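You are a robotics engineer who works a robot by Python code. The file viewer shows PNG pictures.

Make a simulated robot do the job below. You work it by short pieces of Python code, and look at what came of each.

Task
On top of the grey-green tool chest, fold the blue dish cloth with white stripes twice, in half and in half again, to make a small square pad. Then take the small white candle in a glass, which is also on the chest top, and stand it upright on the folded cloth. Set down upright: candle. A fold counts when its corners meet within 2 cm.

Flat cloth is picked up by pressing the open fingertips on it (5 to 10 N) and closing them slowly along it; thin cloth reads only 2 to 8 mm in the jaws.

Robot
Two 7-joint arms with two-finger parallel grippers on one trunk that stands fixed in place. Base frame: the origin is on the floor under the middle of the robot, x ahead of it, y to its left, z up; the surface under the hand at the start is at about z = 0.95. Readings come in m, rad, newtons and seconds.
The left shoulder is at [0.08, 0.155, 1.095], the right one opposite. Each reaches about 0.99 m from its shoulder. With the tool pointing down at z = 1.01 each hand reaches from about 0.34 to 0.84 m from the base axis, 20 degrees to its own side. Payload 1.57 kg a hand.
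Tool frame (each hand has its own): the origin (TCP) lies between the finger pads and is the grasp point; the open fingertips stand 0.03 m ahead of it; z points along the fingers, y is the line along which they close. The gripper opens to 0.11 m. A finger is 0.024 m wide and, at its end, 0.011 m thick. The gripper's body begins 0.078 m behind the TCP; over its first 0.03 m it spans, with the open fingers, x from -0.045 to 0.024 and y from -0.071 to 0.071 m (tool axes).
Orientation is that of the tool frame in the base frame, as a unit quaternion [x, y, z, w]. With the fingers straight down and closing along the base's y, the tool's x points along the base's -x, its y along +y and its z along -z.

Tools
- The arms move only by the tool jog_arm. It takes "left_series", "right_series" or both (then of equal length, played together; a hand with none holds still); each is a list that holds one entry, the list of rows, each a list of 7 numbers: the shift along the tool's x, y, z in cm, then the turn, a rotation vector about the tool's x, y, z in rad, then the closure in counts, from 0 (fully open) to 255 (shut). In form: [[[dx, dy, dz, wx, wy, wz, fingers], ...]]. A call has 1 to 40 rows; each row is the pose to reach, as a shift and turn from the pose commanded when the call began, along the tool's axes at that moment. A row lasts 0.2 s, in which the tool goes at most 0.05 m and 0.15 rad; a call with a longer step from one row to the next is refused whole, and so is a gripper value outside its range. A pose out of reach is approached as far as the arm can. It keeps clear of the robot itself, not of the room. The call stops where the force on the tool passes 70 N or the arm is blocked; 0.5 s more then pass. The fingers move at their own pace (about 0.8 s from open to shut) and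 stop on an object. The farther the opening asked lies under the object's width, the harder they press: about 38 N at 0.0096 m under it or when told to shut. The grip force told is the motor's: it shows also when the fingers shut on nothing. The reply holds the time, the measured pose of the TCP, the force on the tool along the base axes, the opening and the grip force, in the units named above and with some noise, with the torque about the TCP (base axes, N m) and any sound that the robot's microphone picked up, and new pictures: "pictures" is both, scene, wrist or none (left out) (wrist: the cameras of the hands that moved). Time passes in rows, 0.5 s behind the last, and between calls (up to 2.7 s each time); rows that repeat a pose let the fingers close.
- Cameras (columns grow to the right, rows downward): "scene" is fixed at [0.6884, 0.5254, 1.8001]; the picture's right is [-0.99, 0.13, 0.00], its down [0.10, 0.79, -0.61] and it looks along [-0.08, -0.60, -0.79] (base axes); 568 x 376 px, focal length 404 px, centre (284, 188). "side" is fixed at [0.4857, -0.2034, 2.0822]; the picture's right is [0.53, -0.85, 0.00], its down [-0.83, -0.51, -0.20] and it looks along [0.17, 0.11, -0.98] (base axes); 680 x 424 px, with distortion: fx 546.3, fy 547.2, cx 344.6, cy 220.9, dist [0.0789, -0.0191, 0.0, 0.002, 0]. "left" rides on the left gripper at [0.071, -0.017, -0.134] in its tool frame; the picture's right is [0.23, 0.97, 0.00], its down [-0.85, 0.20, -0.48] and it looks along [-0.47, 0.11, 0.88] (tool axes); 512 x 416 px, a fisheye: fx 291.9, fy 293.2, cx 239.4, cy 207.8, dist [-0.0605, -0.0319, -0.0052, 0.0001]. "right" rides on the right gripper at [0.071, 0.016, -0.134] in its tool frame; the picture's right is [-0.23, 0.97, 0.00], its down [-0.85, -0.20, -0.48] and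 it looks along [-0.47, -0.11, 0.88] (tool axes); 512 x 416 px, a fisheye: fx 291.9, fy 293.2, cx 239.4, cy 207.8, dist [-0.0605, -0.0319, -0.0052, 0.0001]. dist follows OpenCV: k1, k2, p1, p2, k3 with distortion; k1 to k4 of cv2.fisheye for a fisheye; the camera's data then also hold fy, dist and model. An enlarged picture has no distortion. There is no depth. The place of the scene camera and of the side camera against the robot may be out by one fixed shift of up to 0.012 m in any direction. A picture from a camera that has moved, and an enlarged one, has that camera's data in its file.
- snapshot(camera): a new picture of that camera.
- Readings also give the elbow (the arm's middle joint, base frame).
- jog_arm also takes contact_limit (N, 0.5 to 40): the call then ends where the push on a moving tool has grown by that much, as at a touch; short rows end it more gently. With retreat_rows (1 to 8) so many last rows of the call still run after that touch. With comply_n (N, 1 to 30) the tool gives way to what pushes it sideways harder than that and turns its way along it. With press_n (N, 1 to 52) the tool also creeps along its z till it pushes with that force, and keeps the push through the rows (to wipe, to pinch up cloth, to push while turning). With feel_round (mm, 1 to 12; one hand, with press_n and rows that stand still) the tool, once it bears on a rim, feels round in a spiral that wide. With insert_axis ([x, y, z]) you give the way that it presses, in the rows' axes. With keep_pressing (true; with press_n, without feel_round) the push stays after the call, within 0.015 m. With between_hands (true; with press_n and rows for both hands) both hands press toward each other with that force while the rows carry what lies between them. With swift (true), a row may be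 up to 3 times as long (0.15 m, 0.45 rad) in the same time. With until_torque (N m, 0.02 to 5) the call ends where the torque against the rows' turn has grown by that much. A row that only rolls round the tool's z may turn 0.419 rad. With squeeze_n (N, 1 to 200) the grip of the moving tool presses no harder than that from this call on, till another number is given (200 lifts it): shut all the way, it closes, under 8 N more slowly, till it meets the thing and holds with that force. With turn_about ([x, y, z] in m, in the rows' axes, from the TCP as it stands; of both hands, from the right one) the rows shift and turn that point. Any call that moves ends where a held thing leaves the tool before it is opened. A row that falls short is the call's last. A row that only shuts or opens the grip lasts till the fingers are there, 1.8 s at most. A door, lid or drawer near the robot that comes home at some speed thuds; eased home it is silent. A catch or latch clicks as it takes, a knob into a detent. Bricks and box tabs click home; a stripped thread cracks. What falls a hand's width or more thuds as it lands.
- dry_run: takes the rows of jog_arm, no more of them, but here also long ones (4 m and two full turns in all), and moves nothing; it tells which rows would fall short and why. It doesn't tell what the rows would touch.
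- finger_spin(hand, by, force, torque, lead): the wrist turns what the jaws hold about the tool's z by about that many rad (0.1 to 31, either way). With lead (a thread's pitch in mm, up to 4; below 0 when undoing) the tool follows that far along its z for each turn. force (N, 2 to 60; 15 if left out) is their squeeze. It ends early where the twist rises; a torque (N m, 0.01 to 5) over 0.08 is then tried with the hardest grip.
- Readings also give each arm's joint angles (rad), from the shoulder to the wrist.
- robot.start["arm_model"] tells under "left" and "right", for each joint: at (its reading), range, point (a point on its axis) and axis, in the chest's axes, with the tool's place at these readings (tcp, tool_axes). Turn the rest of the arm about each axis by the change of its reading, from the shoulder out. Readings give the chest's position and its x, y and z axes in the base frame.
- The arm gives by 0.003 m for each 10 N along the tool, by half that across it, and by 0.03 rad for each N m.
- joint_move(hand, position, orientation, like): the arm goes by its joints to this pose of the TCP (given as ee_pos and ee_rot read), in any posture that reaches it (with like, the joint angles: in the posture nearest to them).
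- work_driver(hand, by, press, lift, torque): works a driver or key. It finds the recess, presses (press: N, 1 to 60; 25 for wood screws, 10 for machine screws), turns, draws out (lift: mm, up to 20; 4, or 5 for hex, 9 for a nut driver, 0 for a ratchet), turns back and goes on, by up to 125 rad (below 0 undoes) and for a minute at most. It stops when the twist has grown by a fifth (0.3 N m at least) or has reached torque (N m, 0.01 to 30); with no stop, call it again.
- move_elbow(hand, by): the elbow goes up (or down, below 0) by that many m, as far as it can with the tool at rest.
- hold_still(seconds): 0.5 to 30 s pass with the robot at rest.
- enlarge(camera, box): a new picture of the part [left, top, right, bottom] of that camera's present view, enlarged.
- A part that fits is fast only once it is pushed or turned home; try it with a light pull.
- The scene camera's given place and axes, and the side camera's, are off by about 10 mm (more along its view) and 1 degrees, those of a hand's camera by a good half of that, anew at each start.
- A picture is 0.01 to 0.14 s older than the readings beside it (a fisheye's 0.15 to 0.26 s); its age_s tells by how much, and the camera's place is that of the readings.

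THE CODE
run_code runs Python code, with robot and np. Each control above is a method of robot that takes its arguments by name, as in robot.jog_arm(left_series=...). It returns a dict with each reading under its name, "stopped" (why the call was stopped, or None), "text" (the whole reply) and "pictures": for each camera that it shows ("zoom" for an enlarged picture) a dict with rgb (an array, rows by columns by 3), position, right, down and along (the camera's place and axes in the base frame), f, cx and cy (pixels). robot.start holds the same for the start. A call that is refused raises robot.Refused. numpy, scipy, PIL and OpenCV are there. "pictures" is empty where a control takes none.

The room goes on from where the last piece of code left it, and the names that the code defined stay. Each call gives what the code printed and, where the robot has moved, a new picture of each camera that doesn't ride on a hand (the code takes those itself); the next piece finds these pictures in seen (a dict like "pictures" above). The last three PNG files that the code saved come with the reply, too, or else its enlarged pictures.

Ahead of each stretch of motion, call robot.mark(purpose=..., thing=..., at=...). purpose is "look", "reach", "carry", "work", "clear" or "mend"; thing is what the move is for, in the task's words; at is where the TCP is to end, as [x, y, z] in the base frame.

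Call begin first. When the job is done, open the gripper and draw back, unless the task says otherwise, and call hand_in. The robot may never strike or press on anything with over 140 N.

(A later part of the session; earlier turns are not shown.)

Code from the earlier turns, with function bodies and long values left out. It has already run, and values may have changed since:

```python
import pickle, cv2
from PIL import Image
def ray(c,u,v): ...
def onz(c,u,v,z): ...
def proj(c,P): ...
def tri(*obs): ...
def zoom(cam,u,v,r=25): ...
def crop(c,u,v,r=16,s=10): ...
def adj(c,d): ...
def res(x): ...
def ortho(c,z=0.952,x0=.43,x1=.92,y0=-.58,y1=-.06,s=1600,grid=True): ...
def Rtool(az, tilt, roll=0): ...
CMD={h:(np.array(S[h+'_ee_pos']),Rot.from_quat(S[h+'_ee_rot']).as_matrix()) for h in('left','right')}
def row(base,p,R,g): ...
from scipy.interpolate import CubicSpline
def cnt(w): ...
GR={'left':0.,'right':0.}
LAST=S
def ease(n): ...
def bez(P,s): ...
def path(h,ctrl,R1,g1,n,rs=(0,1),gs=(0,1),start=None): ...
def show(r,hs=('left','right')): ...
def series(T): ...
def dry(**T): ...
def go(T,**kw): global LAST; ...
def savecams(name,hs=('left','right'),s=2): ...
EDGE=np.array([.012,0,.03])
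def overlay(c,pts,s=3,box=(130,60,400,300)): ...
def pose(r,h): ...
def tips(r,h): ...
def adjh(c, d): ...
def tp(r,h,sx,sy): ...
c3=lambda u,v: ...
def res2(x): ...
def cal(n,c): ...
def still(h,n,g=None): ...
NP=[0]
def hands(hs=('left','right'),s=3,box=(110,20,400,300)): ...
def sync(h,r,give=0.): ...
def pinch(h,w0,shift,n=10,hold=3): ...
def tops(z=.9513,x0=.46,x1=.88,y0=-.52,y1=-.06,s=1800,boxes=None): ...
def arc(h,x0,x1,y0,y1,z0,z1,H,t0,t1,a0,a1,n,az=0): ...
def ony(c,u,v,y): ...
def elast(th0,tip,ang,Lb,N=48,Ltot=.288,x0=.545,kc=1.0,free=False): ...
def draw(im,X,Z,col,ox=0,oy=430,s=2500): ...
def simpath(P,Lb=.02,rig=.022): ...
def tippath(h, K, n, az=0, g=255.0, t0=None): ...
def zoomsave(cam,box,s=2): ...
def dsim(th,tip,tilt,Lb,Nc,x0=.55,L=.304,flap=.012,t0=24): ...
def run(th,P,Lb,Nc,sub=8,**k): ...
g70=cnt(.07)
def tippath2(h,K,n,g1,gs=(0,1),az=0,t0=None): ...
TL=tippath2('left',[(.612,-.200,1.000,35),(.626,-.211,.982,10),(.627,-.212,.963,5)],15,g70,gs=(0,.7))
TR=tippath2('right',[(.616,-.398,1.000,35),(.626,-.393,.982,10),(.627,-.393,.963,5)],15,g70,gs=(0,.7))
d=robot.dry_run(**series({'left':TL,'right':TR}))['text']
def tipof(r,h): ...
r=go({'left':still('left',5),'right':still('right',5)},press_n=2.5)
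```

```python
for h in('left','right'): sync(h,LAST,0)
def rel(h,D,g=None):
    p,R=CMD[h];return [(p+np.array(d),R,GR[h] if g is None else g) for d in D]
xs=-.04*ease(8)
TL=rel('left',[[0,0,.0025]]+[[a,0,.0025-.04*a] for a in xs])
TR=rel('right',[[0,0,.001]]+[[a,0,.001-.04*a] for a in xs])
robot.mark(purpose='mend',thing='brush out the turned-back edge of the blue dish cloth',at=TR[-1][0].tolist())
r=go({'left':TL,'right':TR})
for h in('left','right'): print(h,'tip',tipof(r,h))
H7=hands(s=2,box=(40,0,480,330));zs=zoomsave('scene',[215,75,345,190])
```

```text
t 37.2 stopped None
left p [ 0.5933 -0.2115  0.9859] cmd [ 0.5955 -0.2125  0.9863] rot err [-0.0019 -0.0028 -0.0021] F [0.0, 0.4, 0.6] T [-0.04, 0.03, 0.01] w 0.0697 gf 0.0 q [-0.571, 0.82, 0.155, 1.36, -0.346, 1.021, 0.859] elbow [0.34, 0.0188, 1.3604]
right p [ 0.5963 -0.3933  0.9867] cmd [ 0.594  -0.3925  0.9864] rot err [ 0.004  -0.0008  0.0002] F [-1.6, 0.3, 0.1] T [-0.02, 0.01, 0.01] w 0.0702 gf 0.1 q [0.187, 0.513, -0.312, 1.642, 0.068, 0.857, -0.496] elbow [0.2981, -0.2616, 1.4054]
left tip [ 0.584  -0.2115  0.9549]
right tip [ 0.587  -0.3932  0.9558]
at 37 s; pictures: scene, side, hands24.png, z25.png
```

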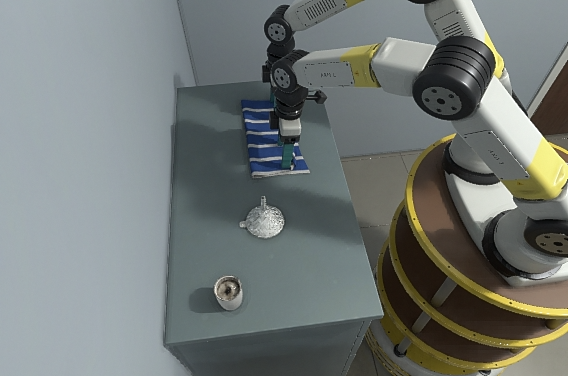

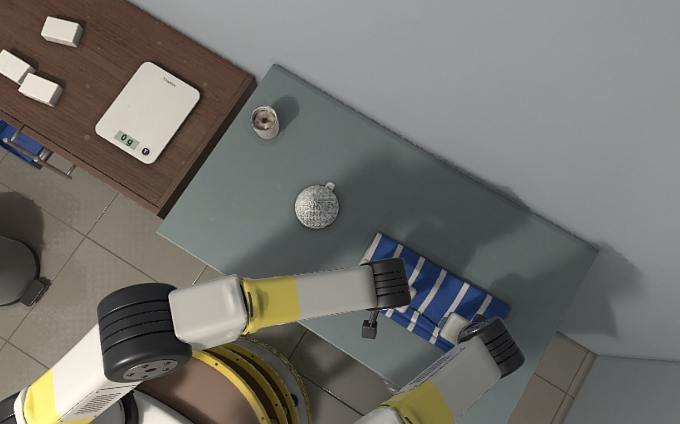

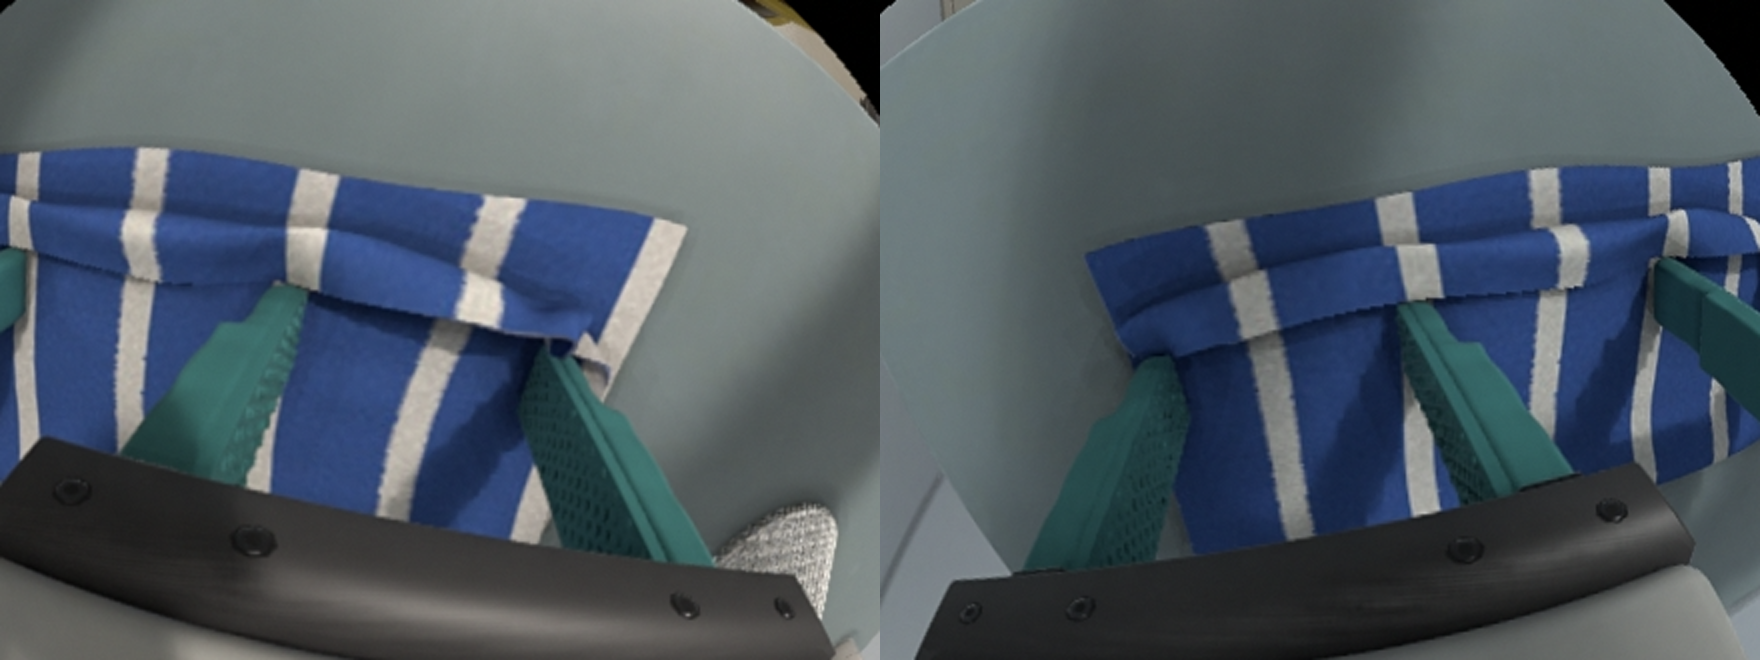

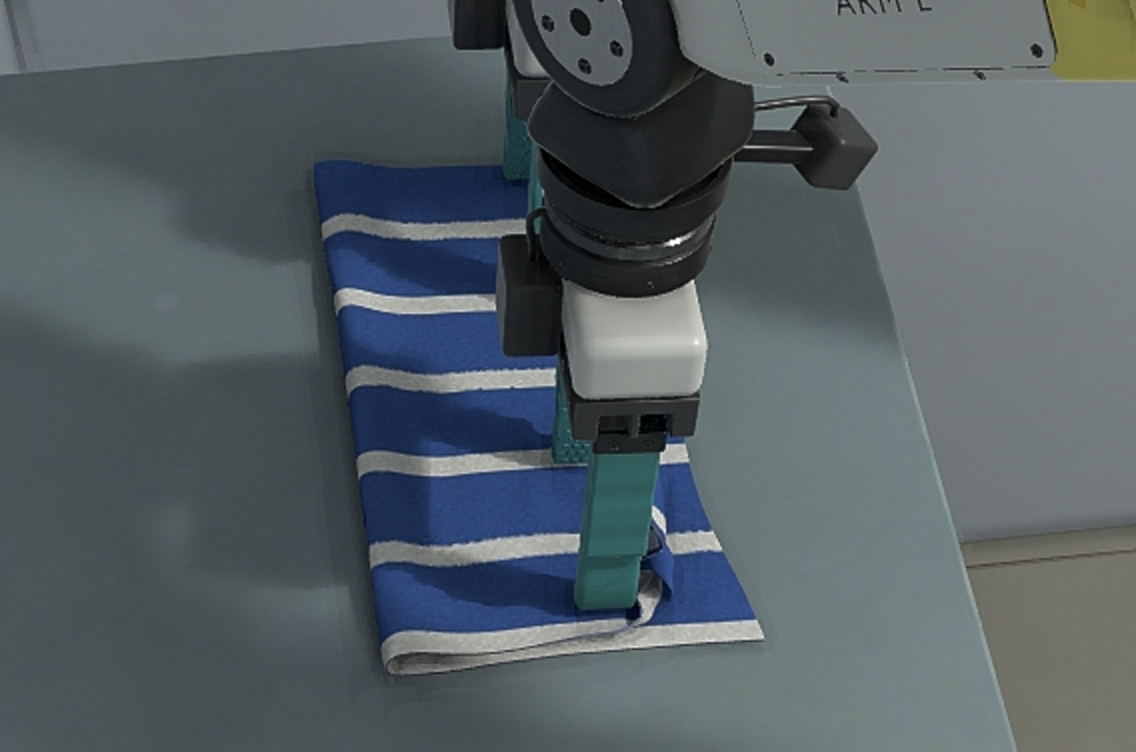

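```python
xs=-.022*ease(6)
TL=rel('left',[[a,0,-.14*a] for a in xs])
TR=rel('right',[[a,0,-.14*a] for a in xs])
robot.mark(purpose='mend',thing='brush out the turned-back edge of the blue dish cloth',at=TR[-1][0].tolist())
r=go({'left':TL,'right':TR})
for h in('left','right'): print(h,'tip',tipof(r,h))
H7=hands(s=2,box=(40,0,480,330));zs=zoomsave('scene',[215,75,345,190])
```

```text
t 38.9 stopped None
left p [ 0.5732 -0.2101  0.9882] cmd [ 0.5735 -0.2125  0.9894] rot err [-0.0019 -0.0028 -0.0021] F [-0.6, 0.0, 1.2] T [0.03, 0.01, -0.01] w 0.0697 gf 0.1 q [-0.586, 0.777, 0.155, 1.436, -0.346, 0.991, 0.888] elbow [0.3291, 0.022, 1.3721]
right p [ 0.5742 -0.3921  0.9875] cmd [ 0.572  -0.3925  0.9895] rot err [ 0.004  -0.0008  0.0002] F [-0.9, 0.4, -0.8] T [0.0, -0.02, -0.02] w 0.0702 gf 0.1 q [0.188, 0.464, -0.318, 1.716, 0.058, 0.831, -0.506] elbow [0.2814, -0.2577, 1.4128]
left tip [ 0.5639 -0.2101  0.9572]
right tip [ 0.5649 -0.392   0.9566]
at 39 s; pictures: scene, side, hands26.png, z27.png
```

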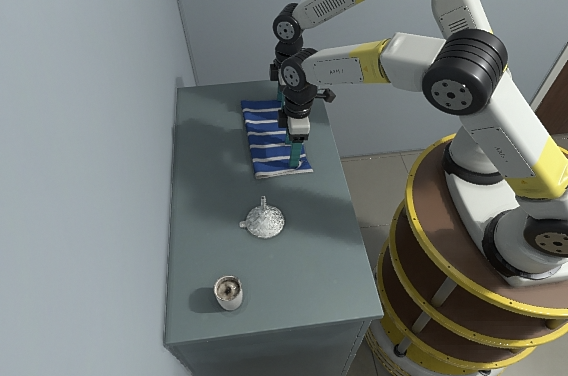

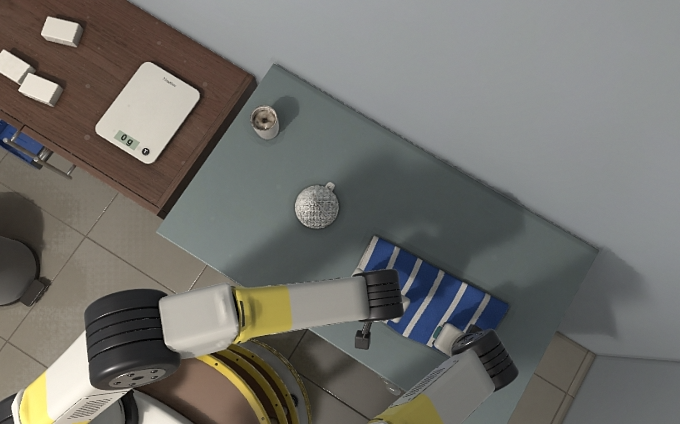

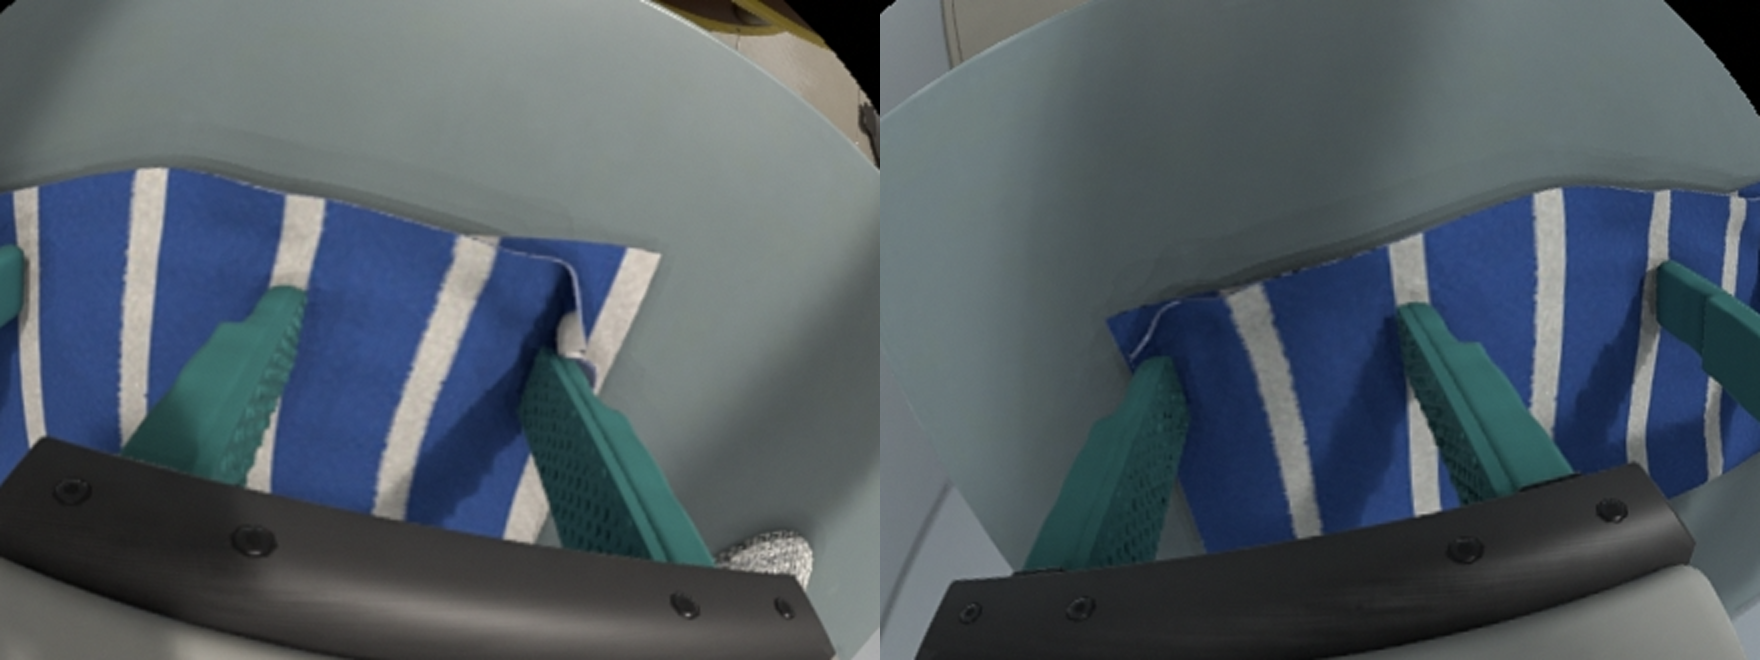

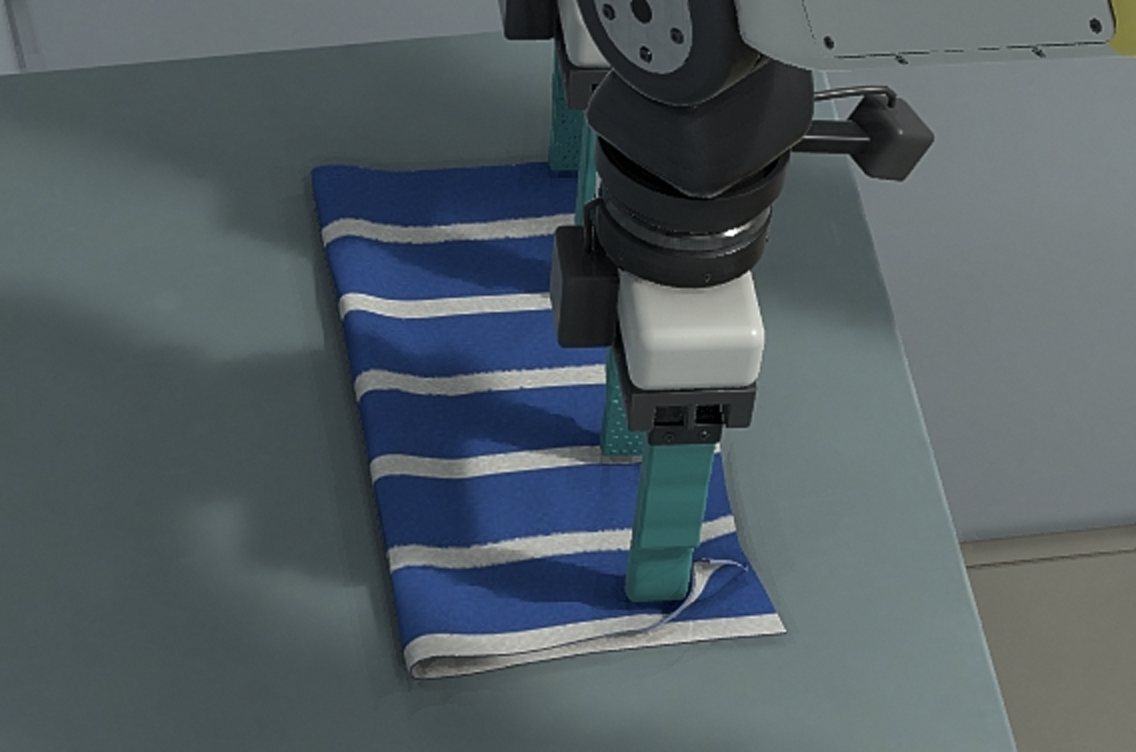

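```python
a=robot.enlarge(camera='left',box=[270,100,390,220])['pictures']['zoom']
b=robot.enlarge(camera='right',box=[120,110,240,230])['pictures']['zoom']
Image.fromarray(np.hstack([cv2.resize(k['rgb'],None,fx=1.7,fy=1.7,interpolation=cv2.INTER_CUBIC) for k in(a,b)])).save('cz.png')
z=zoomsave('scene',[270,140,325,180])
```

```text
at 39 s; pictures: cz.png, z28.png
```

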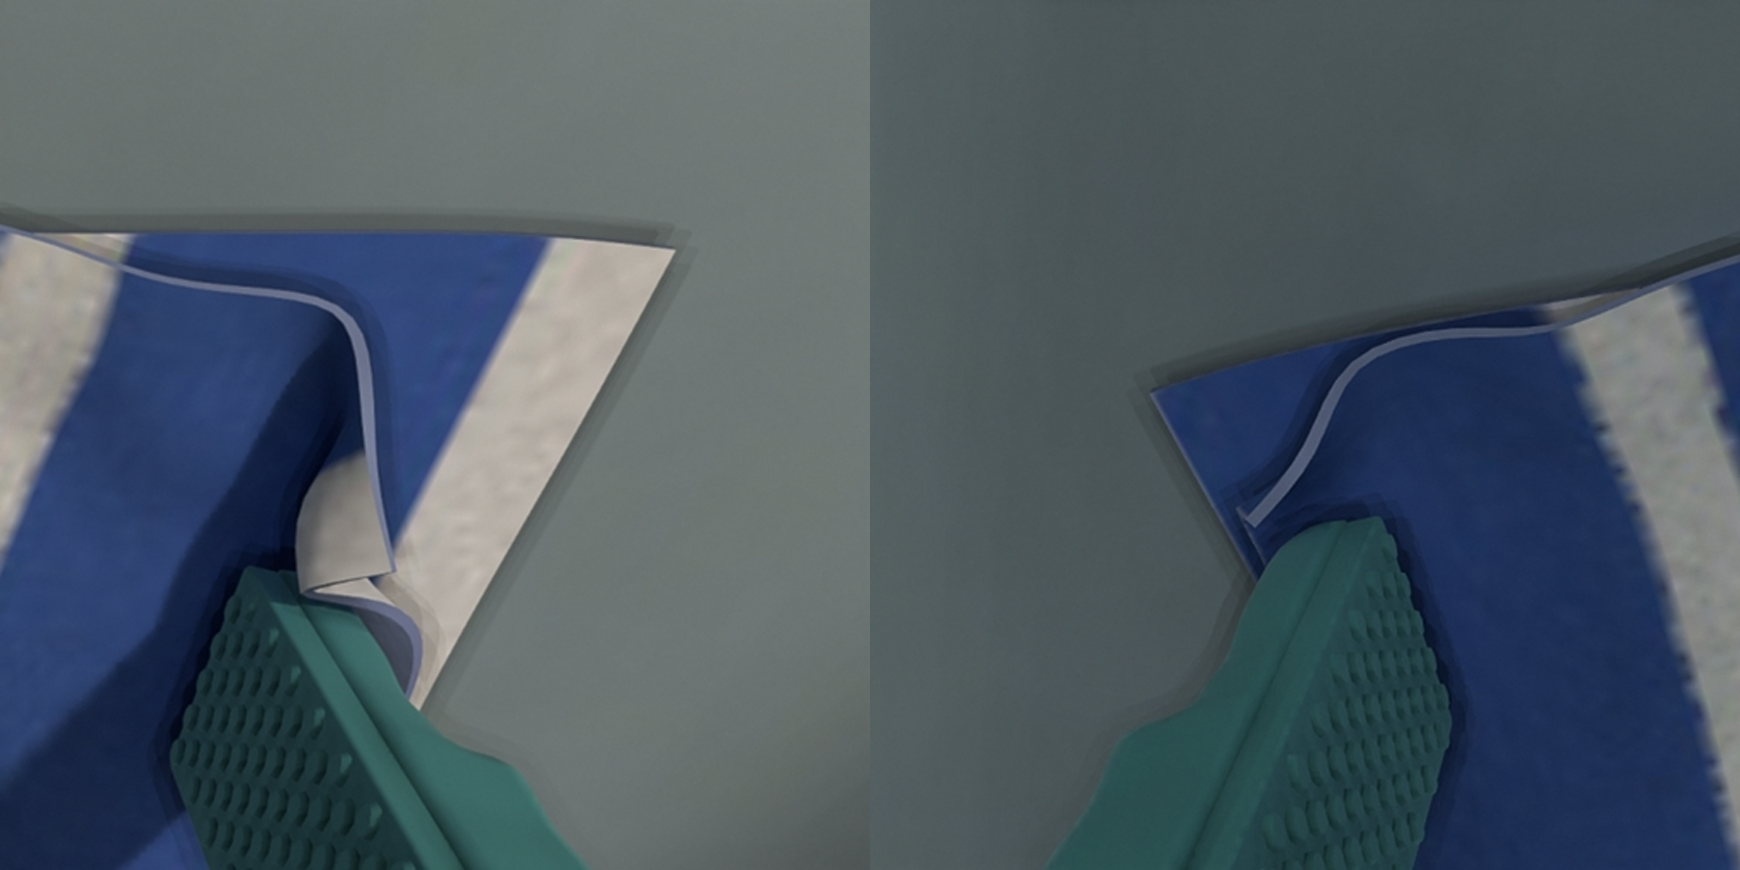

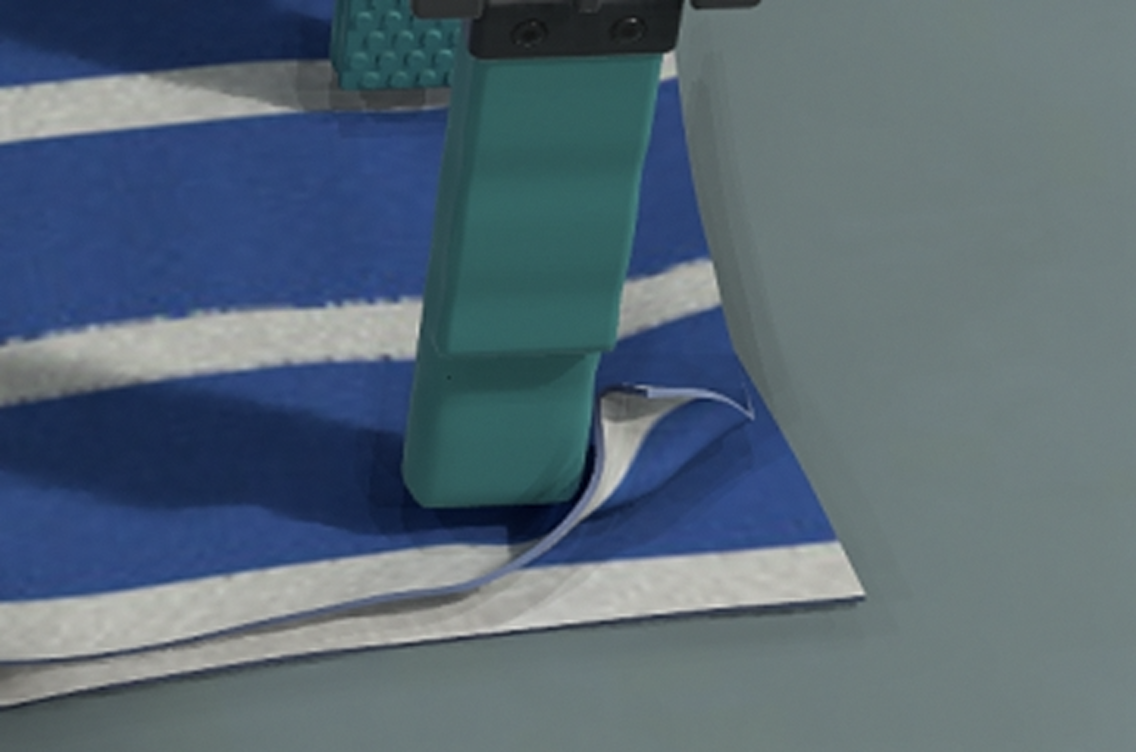

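```python
A=cal('left',a);B=cal('right',b)
for n,p in [('lower corner',(675,250)),('stripe2 near side, upper',(120,265)),('bend',(335,305)),('side edge base',(415,690))]:
    print('L',n,onz(A,p[0]/1.7,p[1]/1.7,.952))
print('L tip',tri((A,393/1.7,572/1.7),(z,646/2,390/2)), 'L fingertip',onz(A,248/1.7,567/1.7,.957))
for n,p in [('lower corner',(1153,394)),('stripe6 side, upper',(1555,325)),('bend',(1380,345)),('tip',(1245,515))]:
    print('R',n,onz(B,(p[0]-870)/1.7,p[1]/1.7,.952 if n!='tip' else .962))
print('R fingertip',onz(B,(1382-870)/1.7,518/1.7,.9566))
```

```text
L lower corner [ 0.527  -0.1445  0.952 ]
L stripe2 near side, upper [ 0.5407 -0.195   0.952 ]
L bend [ 0.5395 -0.1736  0.952 ]
L side edge base [ 0.5778 -0.1481  0.952 ]
L tip (array([ 0.5548, -0.1674,  0.9762]), [np.float64(0.00027836125652285095), np.float64(0.0002783612565229467)]) L fingertip [ 0.5659 -0.1733  0.957 ]
R lower corner [ 0.5524 -0.4468  0.952 ]
R stripe6 side, upper [ 0.5547 -0.4076  0.952 ]
R bend [ 0.5527 -0.4242  0.952 ]
R tip [ 0.5622 -0.4393  0.962 ]
R fingertip [ 0.568  -0.4286  0.9566]
at 39 s; pictures: none, as the robot has not moved
```

```python
def relspline(h,K,n,g=None):
    K=np.array([[0,0,0]]+K,float);d=np.r_[0,np.cumsum(np.linalg.norm(np.diff(K,axis=0),axis=1))]
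    cs=CubicSpline(d/d[-1],K,bc_type='natural');return rel(h,[cs(e) for e in ease(n)],g)
TL=relspline('left',[[-.010,.009,.005],[-.024,.018,.005],[-.029,.020,-.002]],8)
TR=relspline('right',[[-.007,-.005,.003],[-.014,-.010,.002],[-.016,-.011,-.002]],8)
robot.mark(purpose='mend',thing='smooth the curled corners of the blue dish cloth',at=TR[-1][0].tolist())
r=go({'left':TL,'right':TR})
r=go({'left':still('left',4),'right':still('right',4)},press_n=5)
for h in('left','right'): print(h,'tip',tipof(r,h))
def corners():
    a=robot.enlarge(camera='left',box=[250,80,410,240])['pictures']['zoom']
    b=robot.enlarge(camera='right',box=[100,90,260,250])['pictures']['zoom'];NP[0]+=1
    Image.fromarray(np.hstack([cv2.resize(k['rgb'],None,fx=1.7,fy=1.7,interpolation=cv2.INTER_CUBIC) for k in(a,b)])).save(f'cz{NP[0]}.png')
    return cal('left',a),cal('right',b)
A,B=corners();z=zoomsave('scene',[270,140,325,180])
```

```text
t 40.7 stopped None
left p [ 0.5424 -0.1916  0.9877] cmd [ 0.5445 -0.1925  0.9874] rot err [-0.0019 -0.0028 -0.0021] F [-0.8, 0.0, -0.6] T [0.02, 0.01, -0.05] w 0.0697 gf 0.0 q [-0.588, 0.696, 0.15, 1.59, -0.347, 0.922, 0.915] elbow [0.3089, 0.0403, 1.3913]
right p [ 0.558  -0.4049  0.9879] cmd [ 0.556  -0.4035  0.9875] rot err [ 0.004  -0.0008  0.0002] F [-0.4, 0.9, -0.3] T [0.03, 0.0, 0.01] w 0.0702 gf 0.0 q [0.216, 0.443, -0.319, 1.751, 0.058, 0.813, -0.541] elbow [0.2749, -0.2628, 1.4227]
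t 41.7 stopped None
left p [ 0.544  -0.1905  0.9821] cmd [ 0.5445 -0.1925  0.9874] rot err [ 0.0001 -0.0028 -0.002 ] F [-0.7, -0.4, 6.1] T [0.16, 0.06, 0.02] w 0.0697 gf 0.1 q [-0.588, 0.705, 0.147, 1.59, -0.349, 0.915, 0.916] elbow [0.3093, 0.0396, 1.3932]
right p [ 0.5591 -0.4038  0.9819] cmd [ 0.556  -0.4035  0.9875] rot err [ 0.002  -0.0028  0.0001] F [-1.3, -0.4, 7.0] T [-0.12, 0.1, 0.0] w 0.0702 gf 0.0 q [0.218, 0.45, -0.318, 1.754, 0.059, 0.801, -0.541] elbow [0.2773, -0.2622, 1.4208]
left tip [ 0.5347 -0.1905  0.9511]
right tip [ 0.5498 -0.4037  0.9509]
at 42 s; pictures: scene, side, cz29.png, z30.png
```

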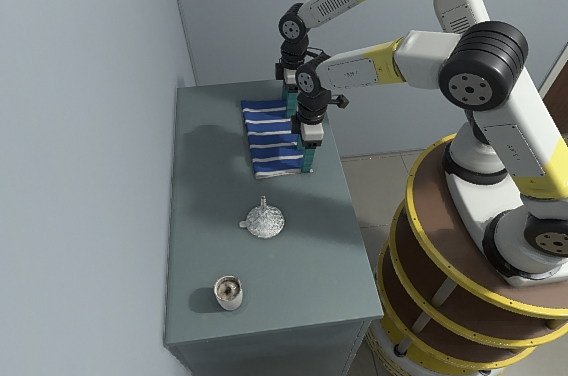

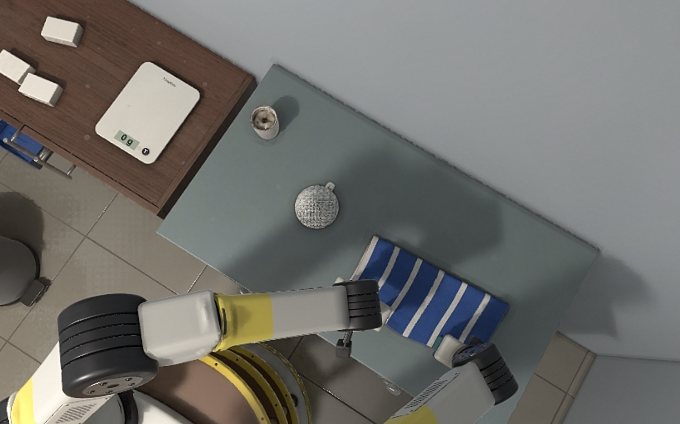

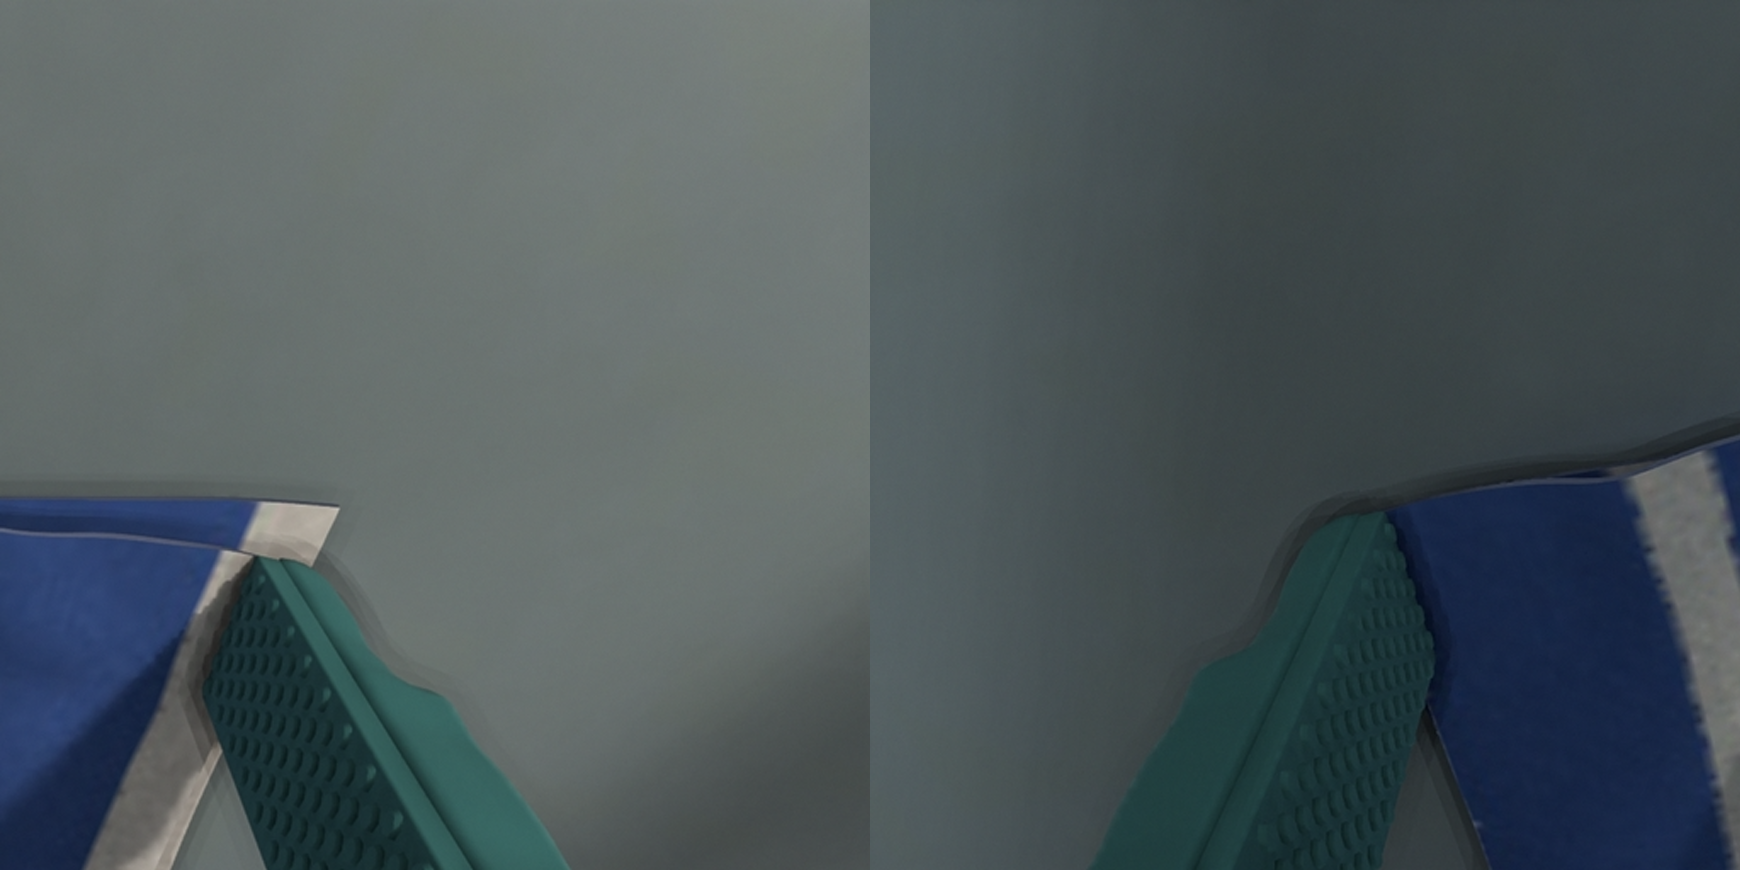

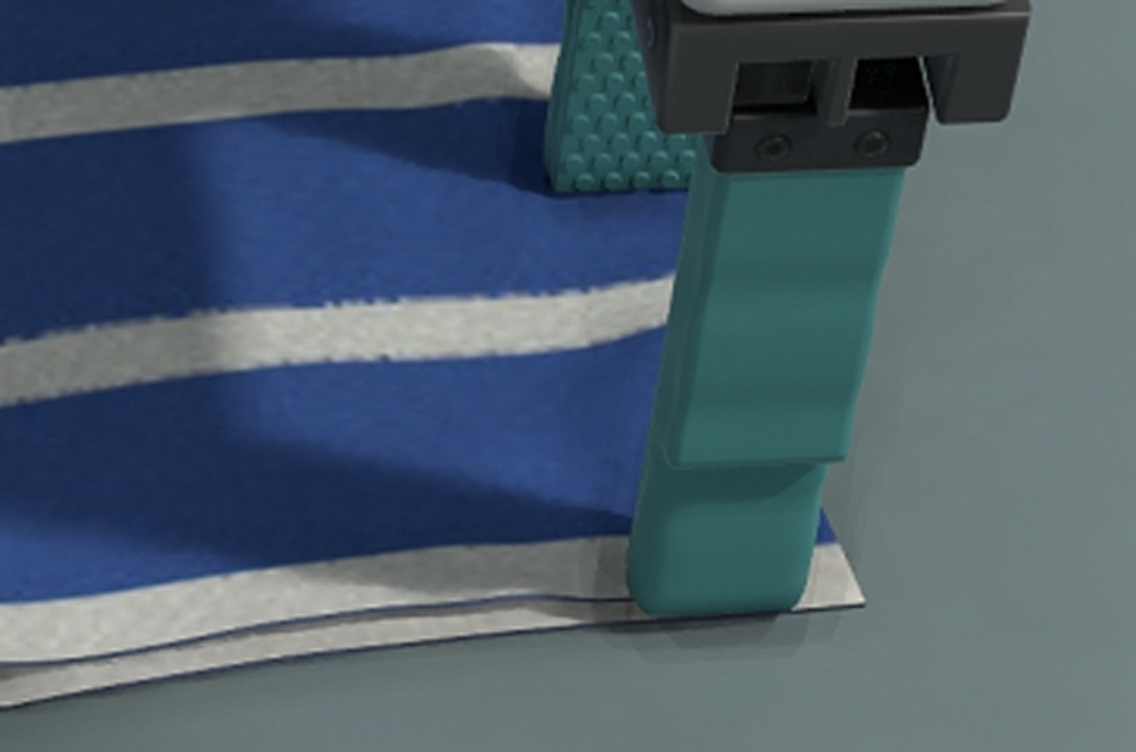

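```python
for h in('left','right'): sync(h,LAST,.0015)
TL=rel('left',[[0,0,.035*e] for e in ease(4)]);TR=rel('right',[[0,0,.035*e] for e in ease(4)])
robot.mark(purpose='clear',thing='blue dish cloth, folded once',at=TR[-1][0].tolist())
r=go({'left':TL,'right':TR})
A,B=corners();H8=hands(s=2,box=(40,0,480,330));O=tops(x1=.76,s=2200,y0=-.49,y1=-.11)
```

```text
t 42.9 stopped None
left p [ 0.5458 -0.1912  1.0146] cmd [ 0.5441 -0.1905  1.0156] rot err [-0.0019 -0.0008 -0.0021] F [0.1, -0.3, 0.0] T [-0.01, -0.01, 0.0] w 0.0697 gf 0.1 q [-0.588, 0.668, 0.157, 1.553, -0.332, 0.986, 0.897] elbow [0.3043, 0.0468, 1.4007]
right p [ 0.5584 -0.4047  1.0158] cmd [ 0.5592 -0.4038  1.0154] rot err [ 0.004  -0.0008  0.0002] F [1.0, 0.6, -0.9] T [0.0, -0.01, 0.02] w 0.0702 gf 0.0 q [0.204, 0.407, -0.325, 1.719, 0.044, 0.881, -0.525] elbow [0.2611, -0.2593, 1.4261]
at 43 s; pictures: scene, side, cz31.png, hands32.png, top33.png
```

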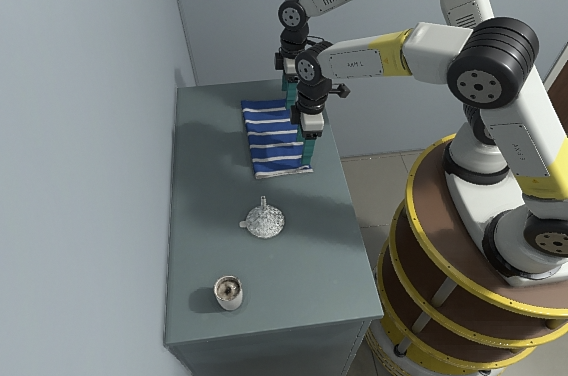

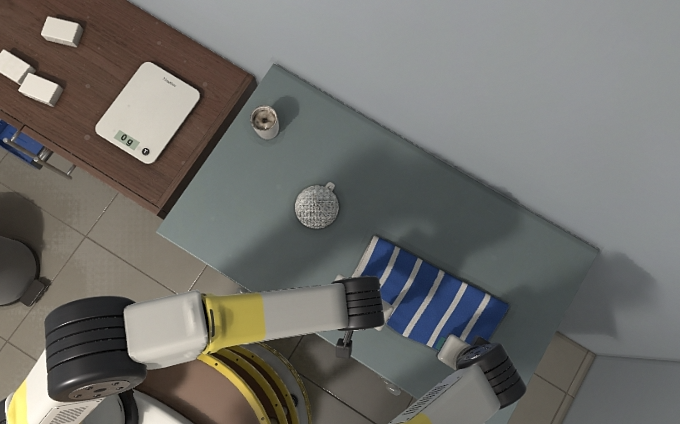

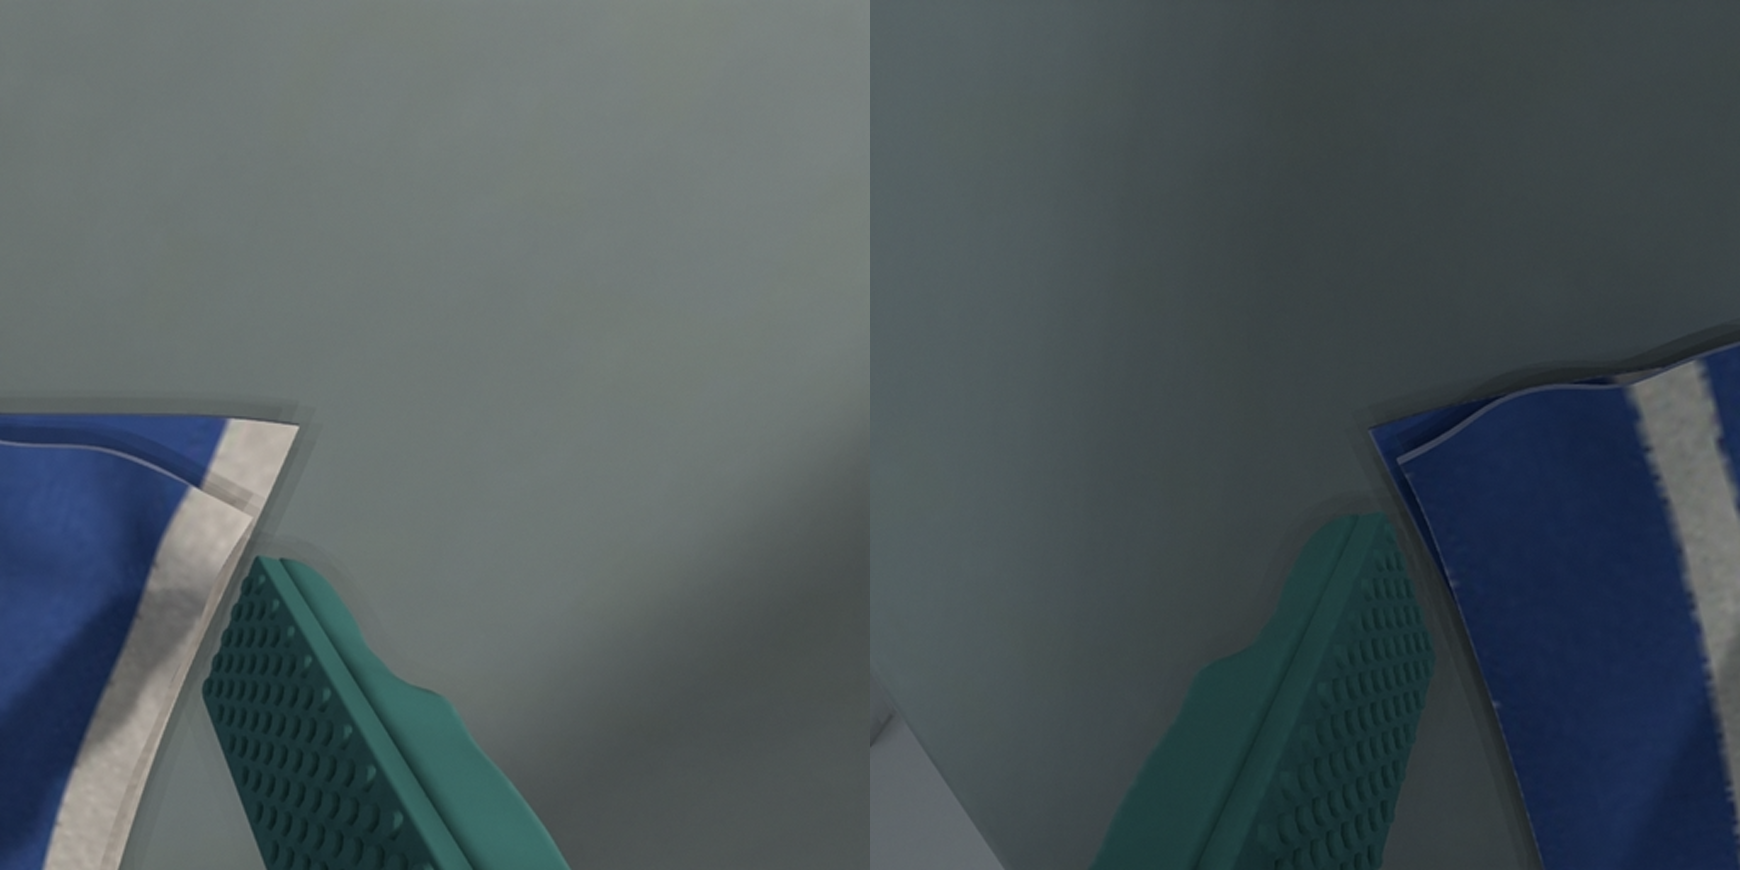

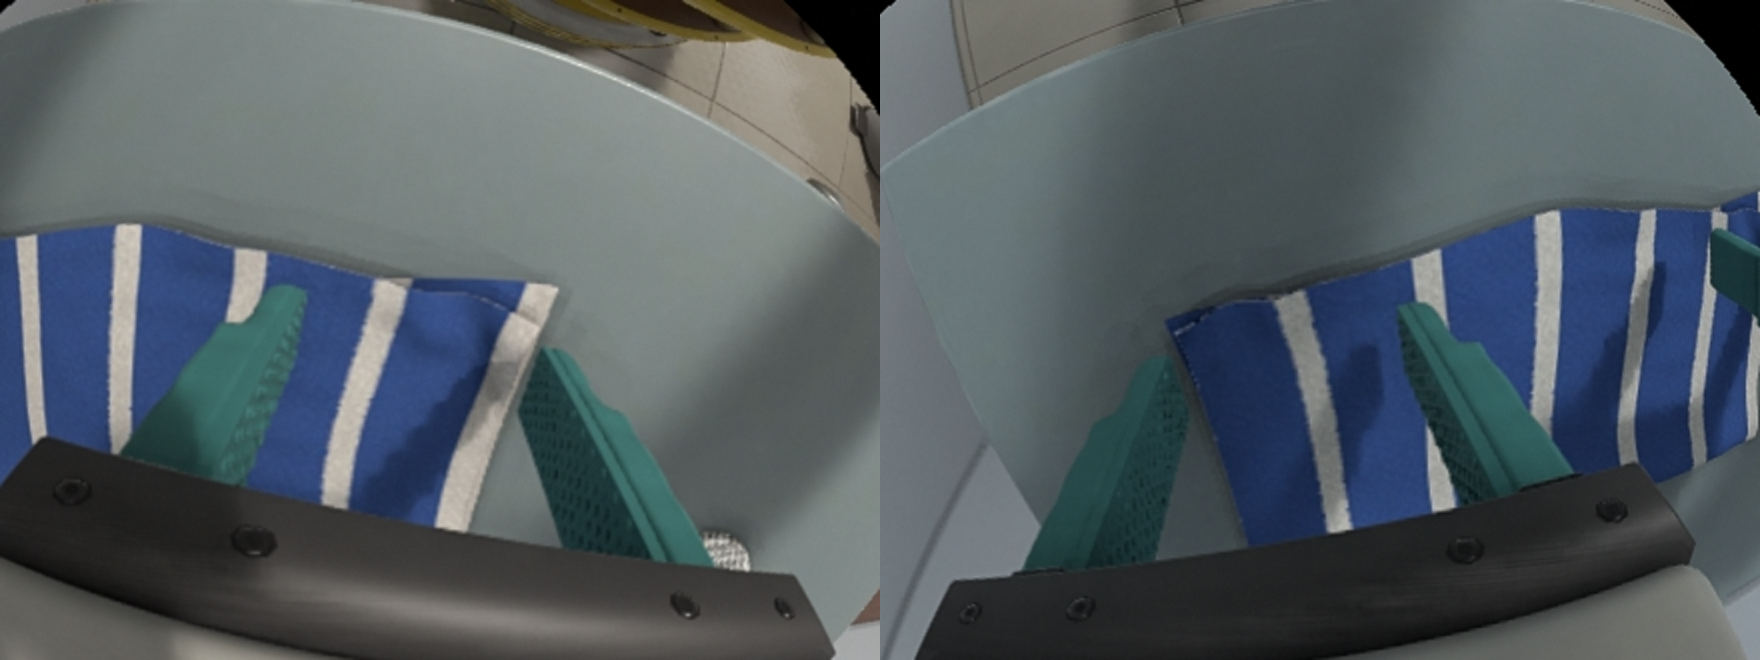

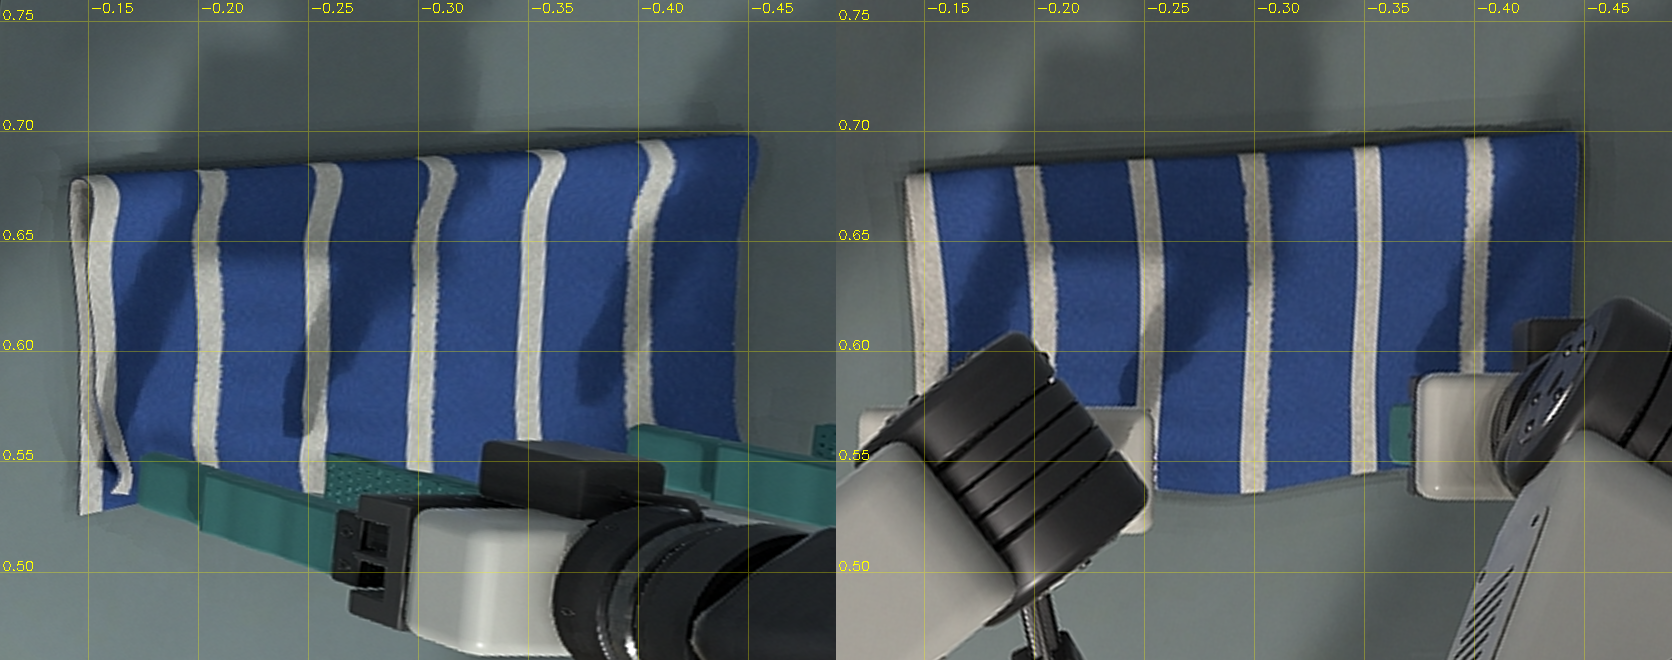

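```python
zz=zoomsave('scene',[280,150,325,180])
def ort2px(c,u,v,x1=.76,y1=-.11,s=2200,z=.9513): return proj(c,[x1-v/s,y1-u/s,z])[0]
pa=ort2px(O['scene'],111,494);pb=ort2px(O['scene'],80,515)
N3=tri((A,253/1.7,517/1.7),(O['scene'],*pa));N4=tri((A,299/1.7,427/1.7),(O['scene'],*pb))
print('upper left',N3,'lower left',N4,np.linalg.norm(N3[0]-N4[0]))
print('right lower',onz(B,(1369-870)/1.7,429/1.7,.951),'right upper',[onz(B,(1399-870)/1.7,462/1.7,zv) for zv in(.954,.958,.962)])
print('right upper tri',tri((B,(1399-870)/1.7,462/1.7),(cal('right',b),(1250-870)/1.7,520/1.7)))
```

```text
upper left (array([ 0.5385, -0.1503,  0.9645]), [np.float64(0.0007296936306975101), np.float64(0.0007296936306978275)]) lower left (array([ 0.5266, -0.1451,  0.9532]), [np.float64(0.00027952470939203417), np.float64(0.00027952470939195833)]) 0.017184738881519637
right lower [ 0.5525 -0.4491  0.951 ] right upper [array([ 0.5578, -0.4456,  0.954 ]), array([ 0.5561, -0.4445,  0.958 ]), array([ 0.5544, -0.4434,  0.962 ])]
right upper tri (array([ 0.5731, -0.4518,  0.9287]), [np.float64(0.004360314318853224), np.float64(0.00436031431885327)])
at 43 s; pictures: z34.png
```

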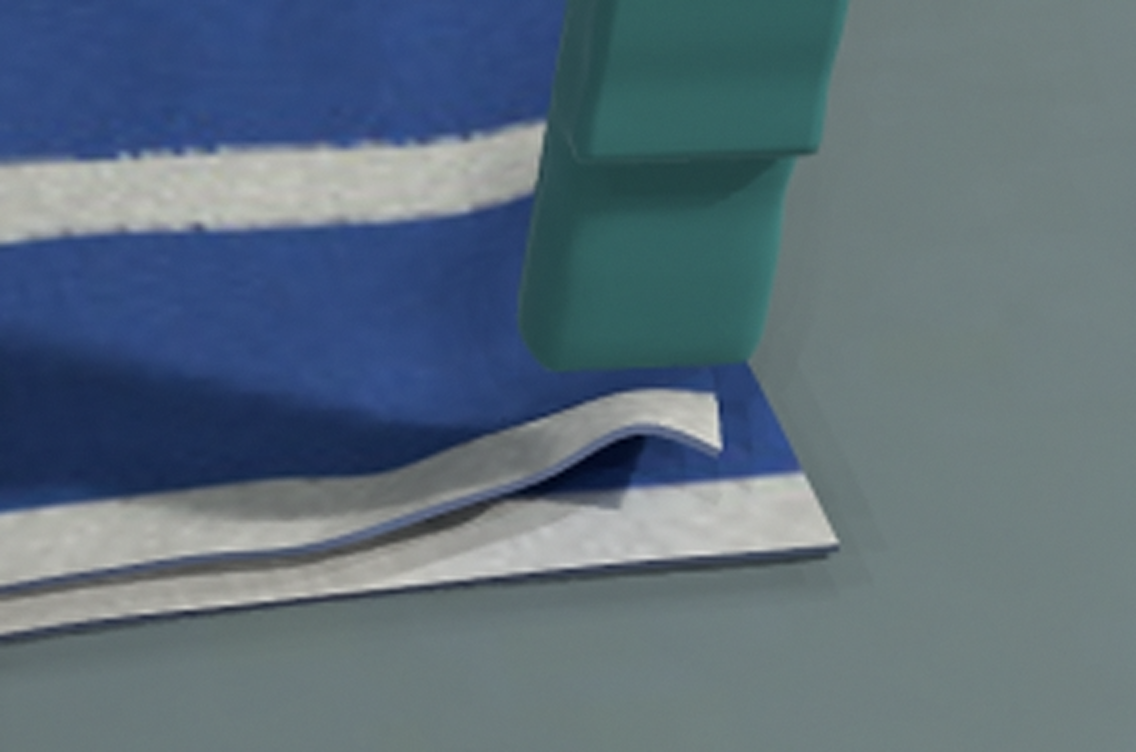

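```python
Rv=Rtool(0,0);g36=cnt(.036)
pg=np.array([.620,-.4195,.986])
TL=path('left',[[.53,-.17,1.12],[.52,-.02,1.13],[.55,.11,1.11]],Rtool(0,22),cnt(.09),12)
TR=path('right',[[.60,-.417,1.02],[.62,-.4195,1.005],pg],Rv,g36,12,rs=(0,.7),gs=(0,.5))
d=robot.dry_run(**series({'left':TL,'right':TR}))['text'];print(d)
if 'short' not in d:
    robot.mark(purpose='reach',thing='right end of the folded blue dish cloth',at=(pg-[0,0,.004]).tolist())
    r=go({'left':TL,'right':TR})
    r=go({'right':still('right',5)},press_n=8)
    H9=hands(('right',),s=2.5,box=(40,0,480,330));O=tops(x1=.76,s=2200,y0=-.49,y1=-.11)
```

```text
every row is in reach
t 47.1 stopped None
left p [0.5516 0.1098 1.1107] cmd [0.55 0.11 1.11] rot err [ 0.002  -0.0026  0.0004] F [-1.2, -0.6, 0.5] T [0.01, 0.01, -0.01] w 0.0896 gf 0.1 q [-0.234, 0.086, -0.019, 2.058, -0.367, 0.675, 0.435] elbow [0.1476, 0.1988, 1.4801]
right p [ 0.6202 -0.4194  0.9849] cmd [ 0.62   -0.4195  0.986 ] rot err [0.004 0.    0.   ] F [-0.4, -0.6, 0.3] T [0.04, 0.0, 0.04] w 0.0365 gf 0.0 q [0.223, 0.635, -0.311, 1.419, 0.049, 1.035, -0.494] elbow [0.3321, -0.2716, 1.3745]
t 48.2 stopped None
right p [ 0.6193 -0.4209  0.9814] cmd [ 0.62   -0.4195  0.986 ] rot err [-0.002  0.     0.   ] F [-1.6, 1.4, 7.9] T [-0.1, 0.02, -0.01] w 0.0366 gf 0.1 q [0.223, 0.641, -0.311, 1.419, 0.047, 1.028, -0.492] elbow [0.3323, -0.2708, 1.3722]
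at 48 s; pictures: scene, side, hands35.png, top36.png
```

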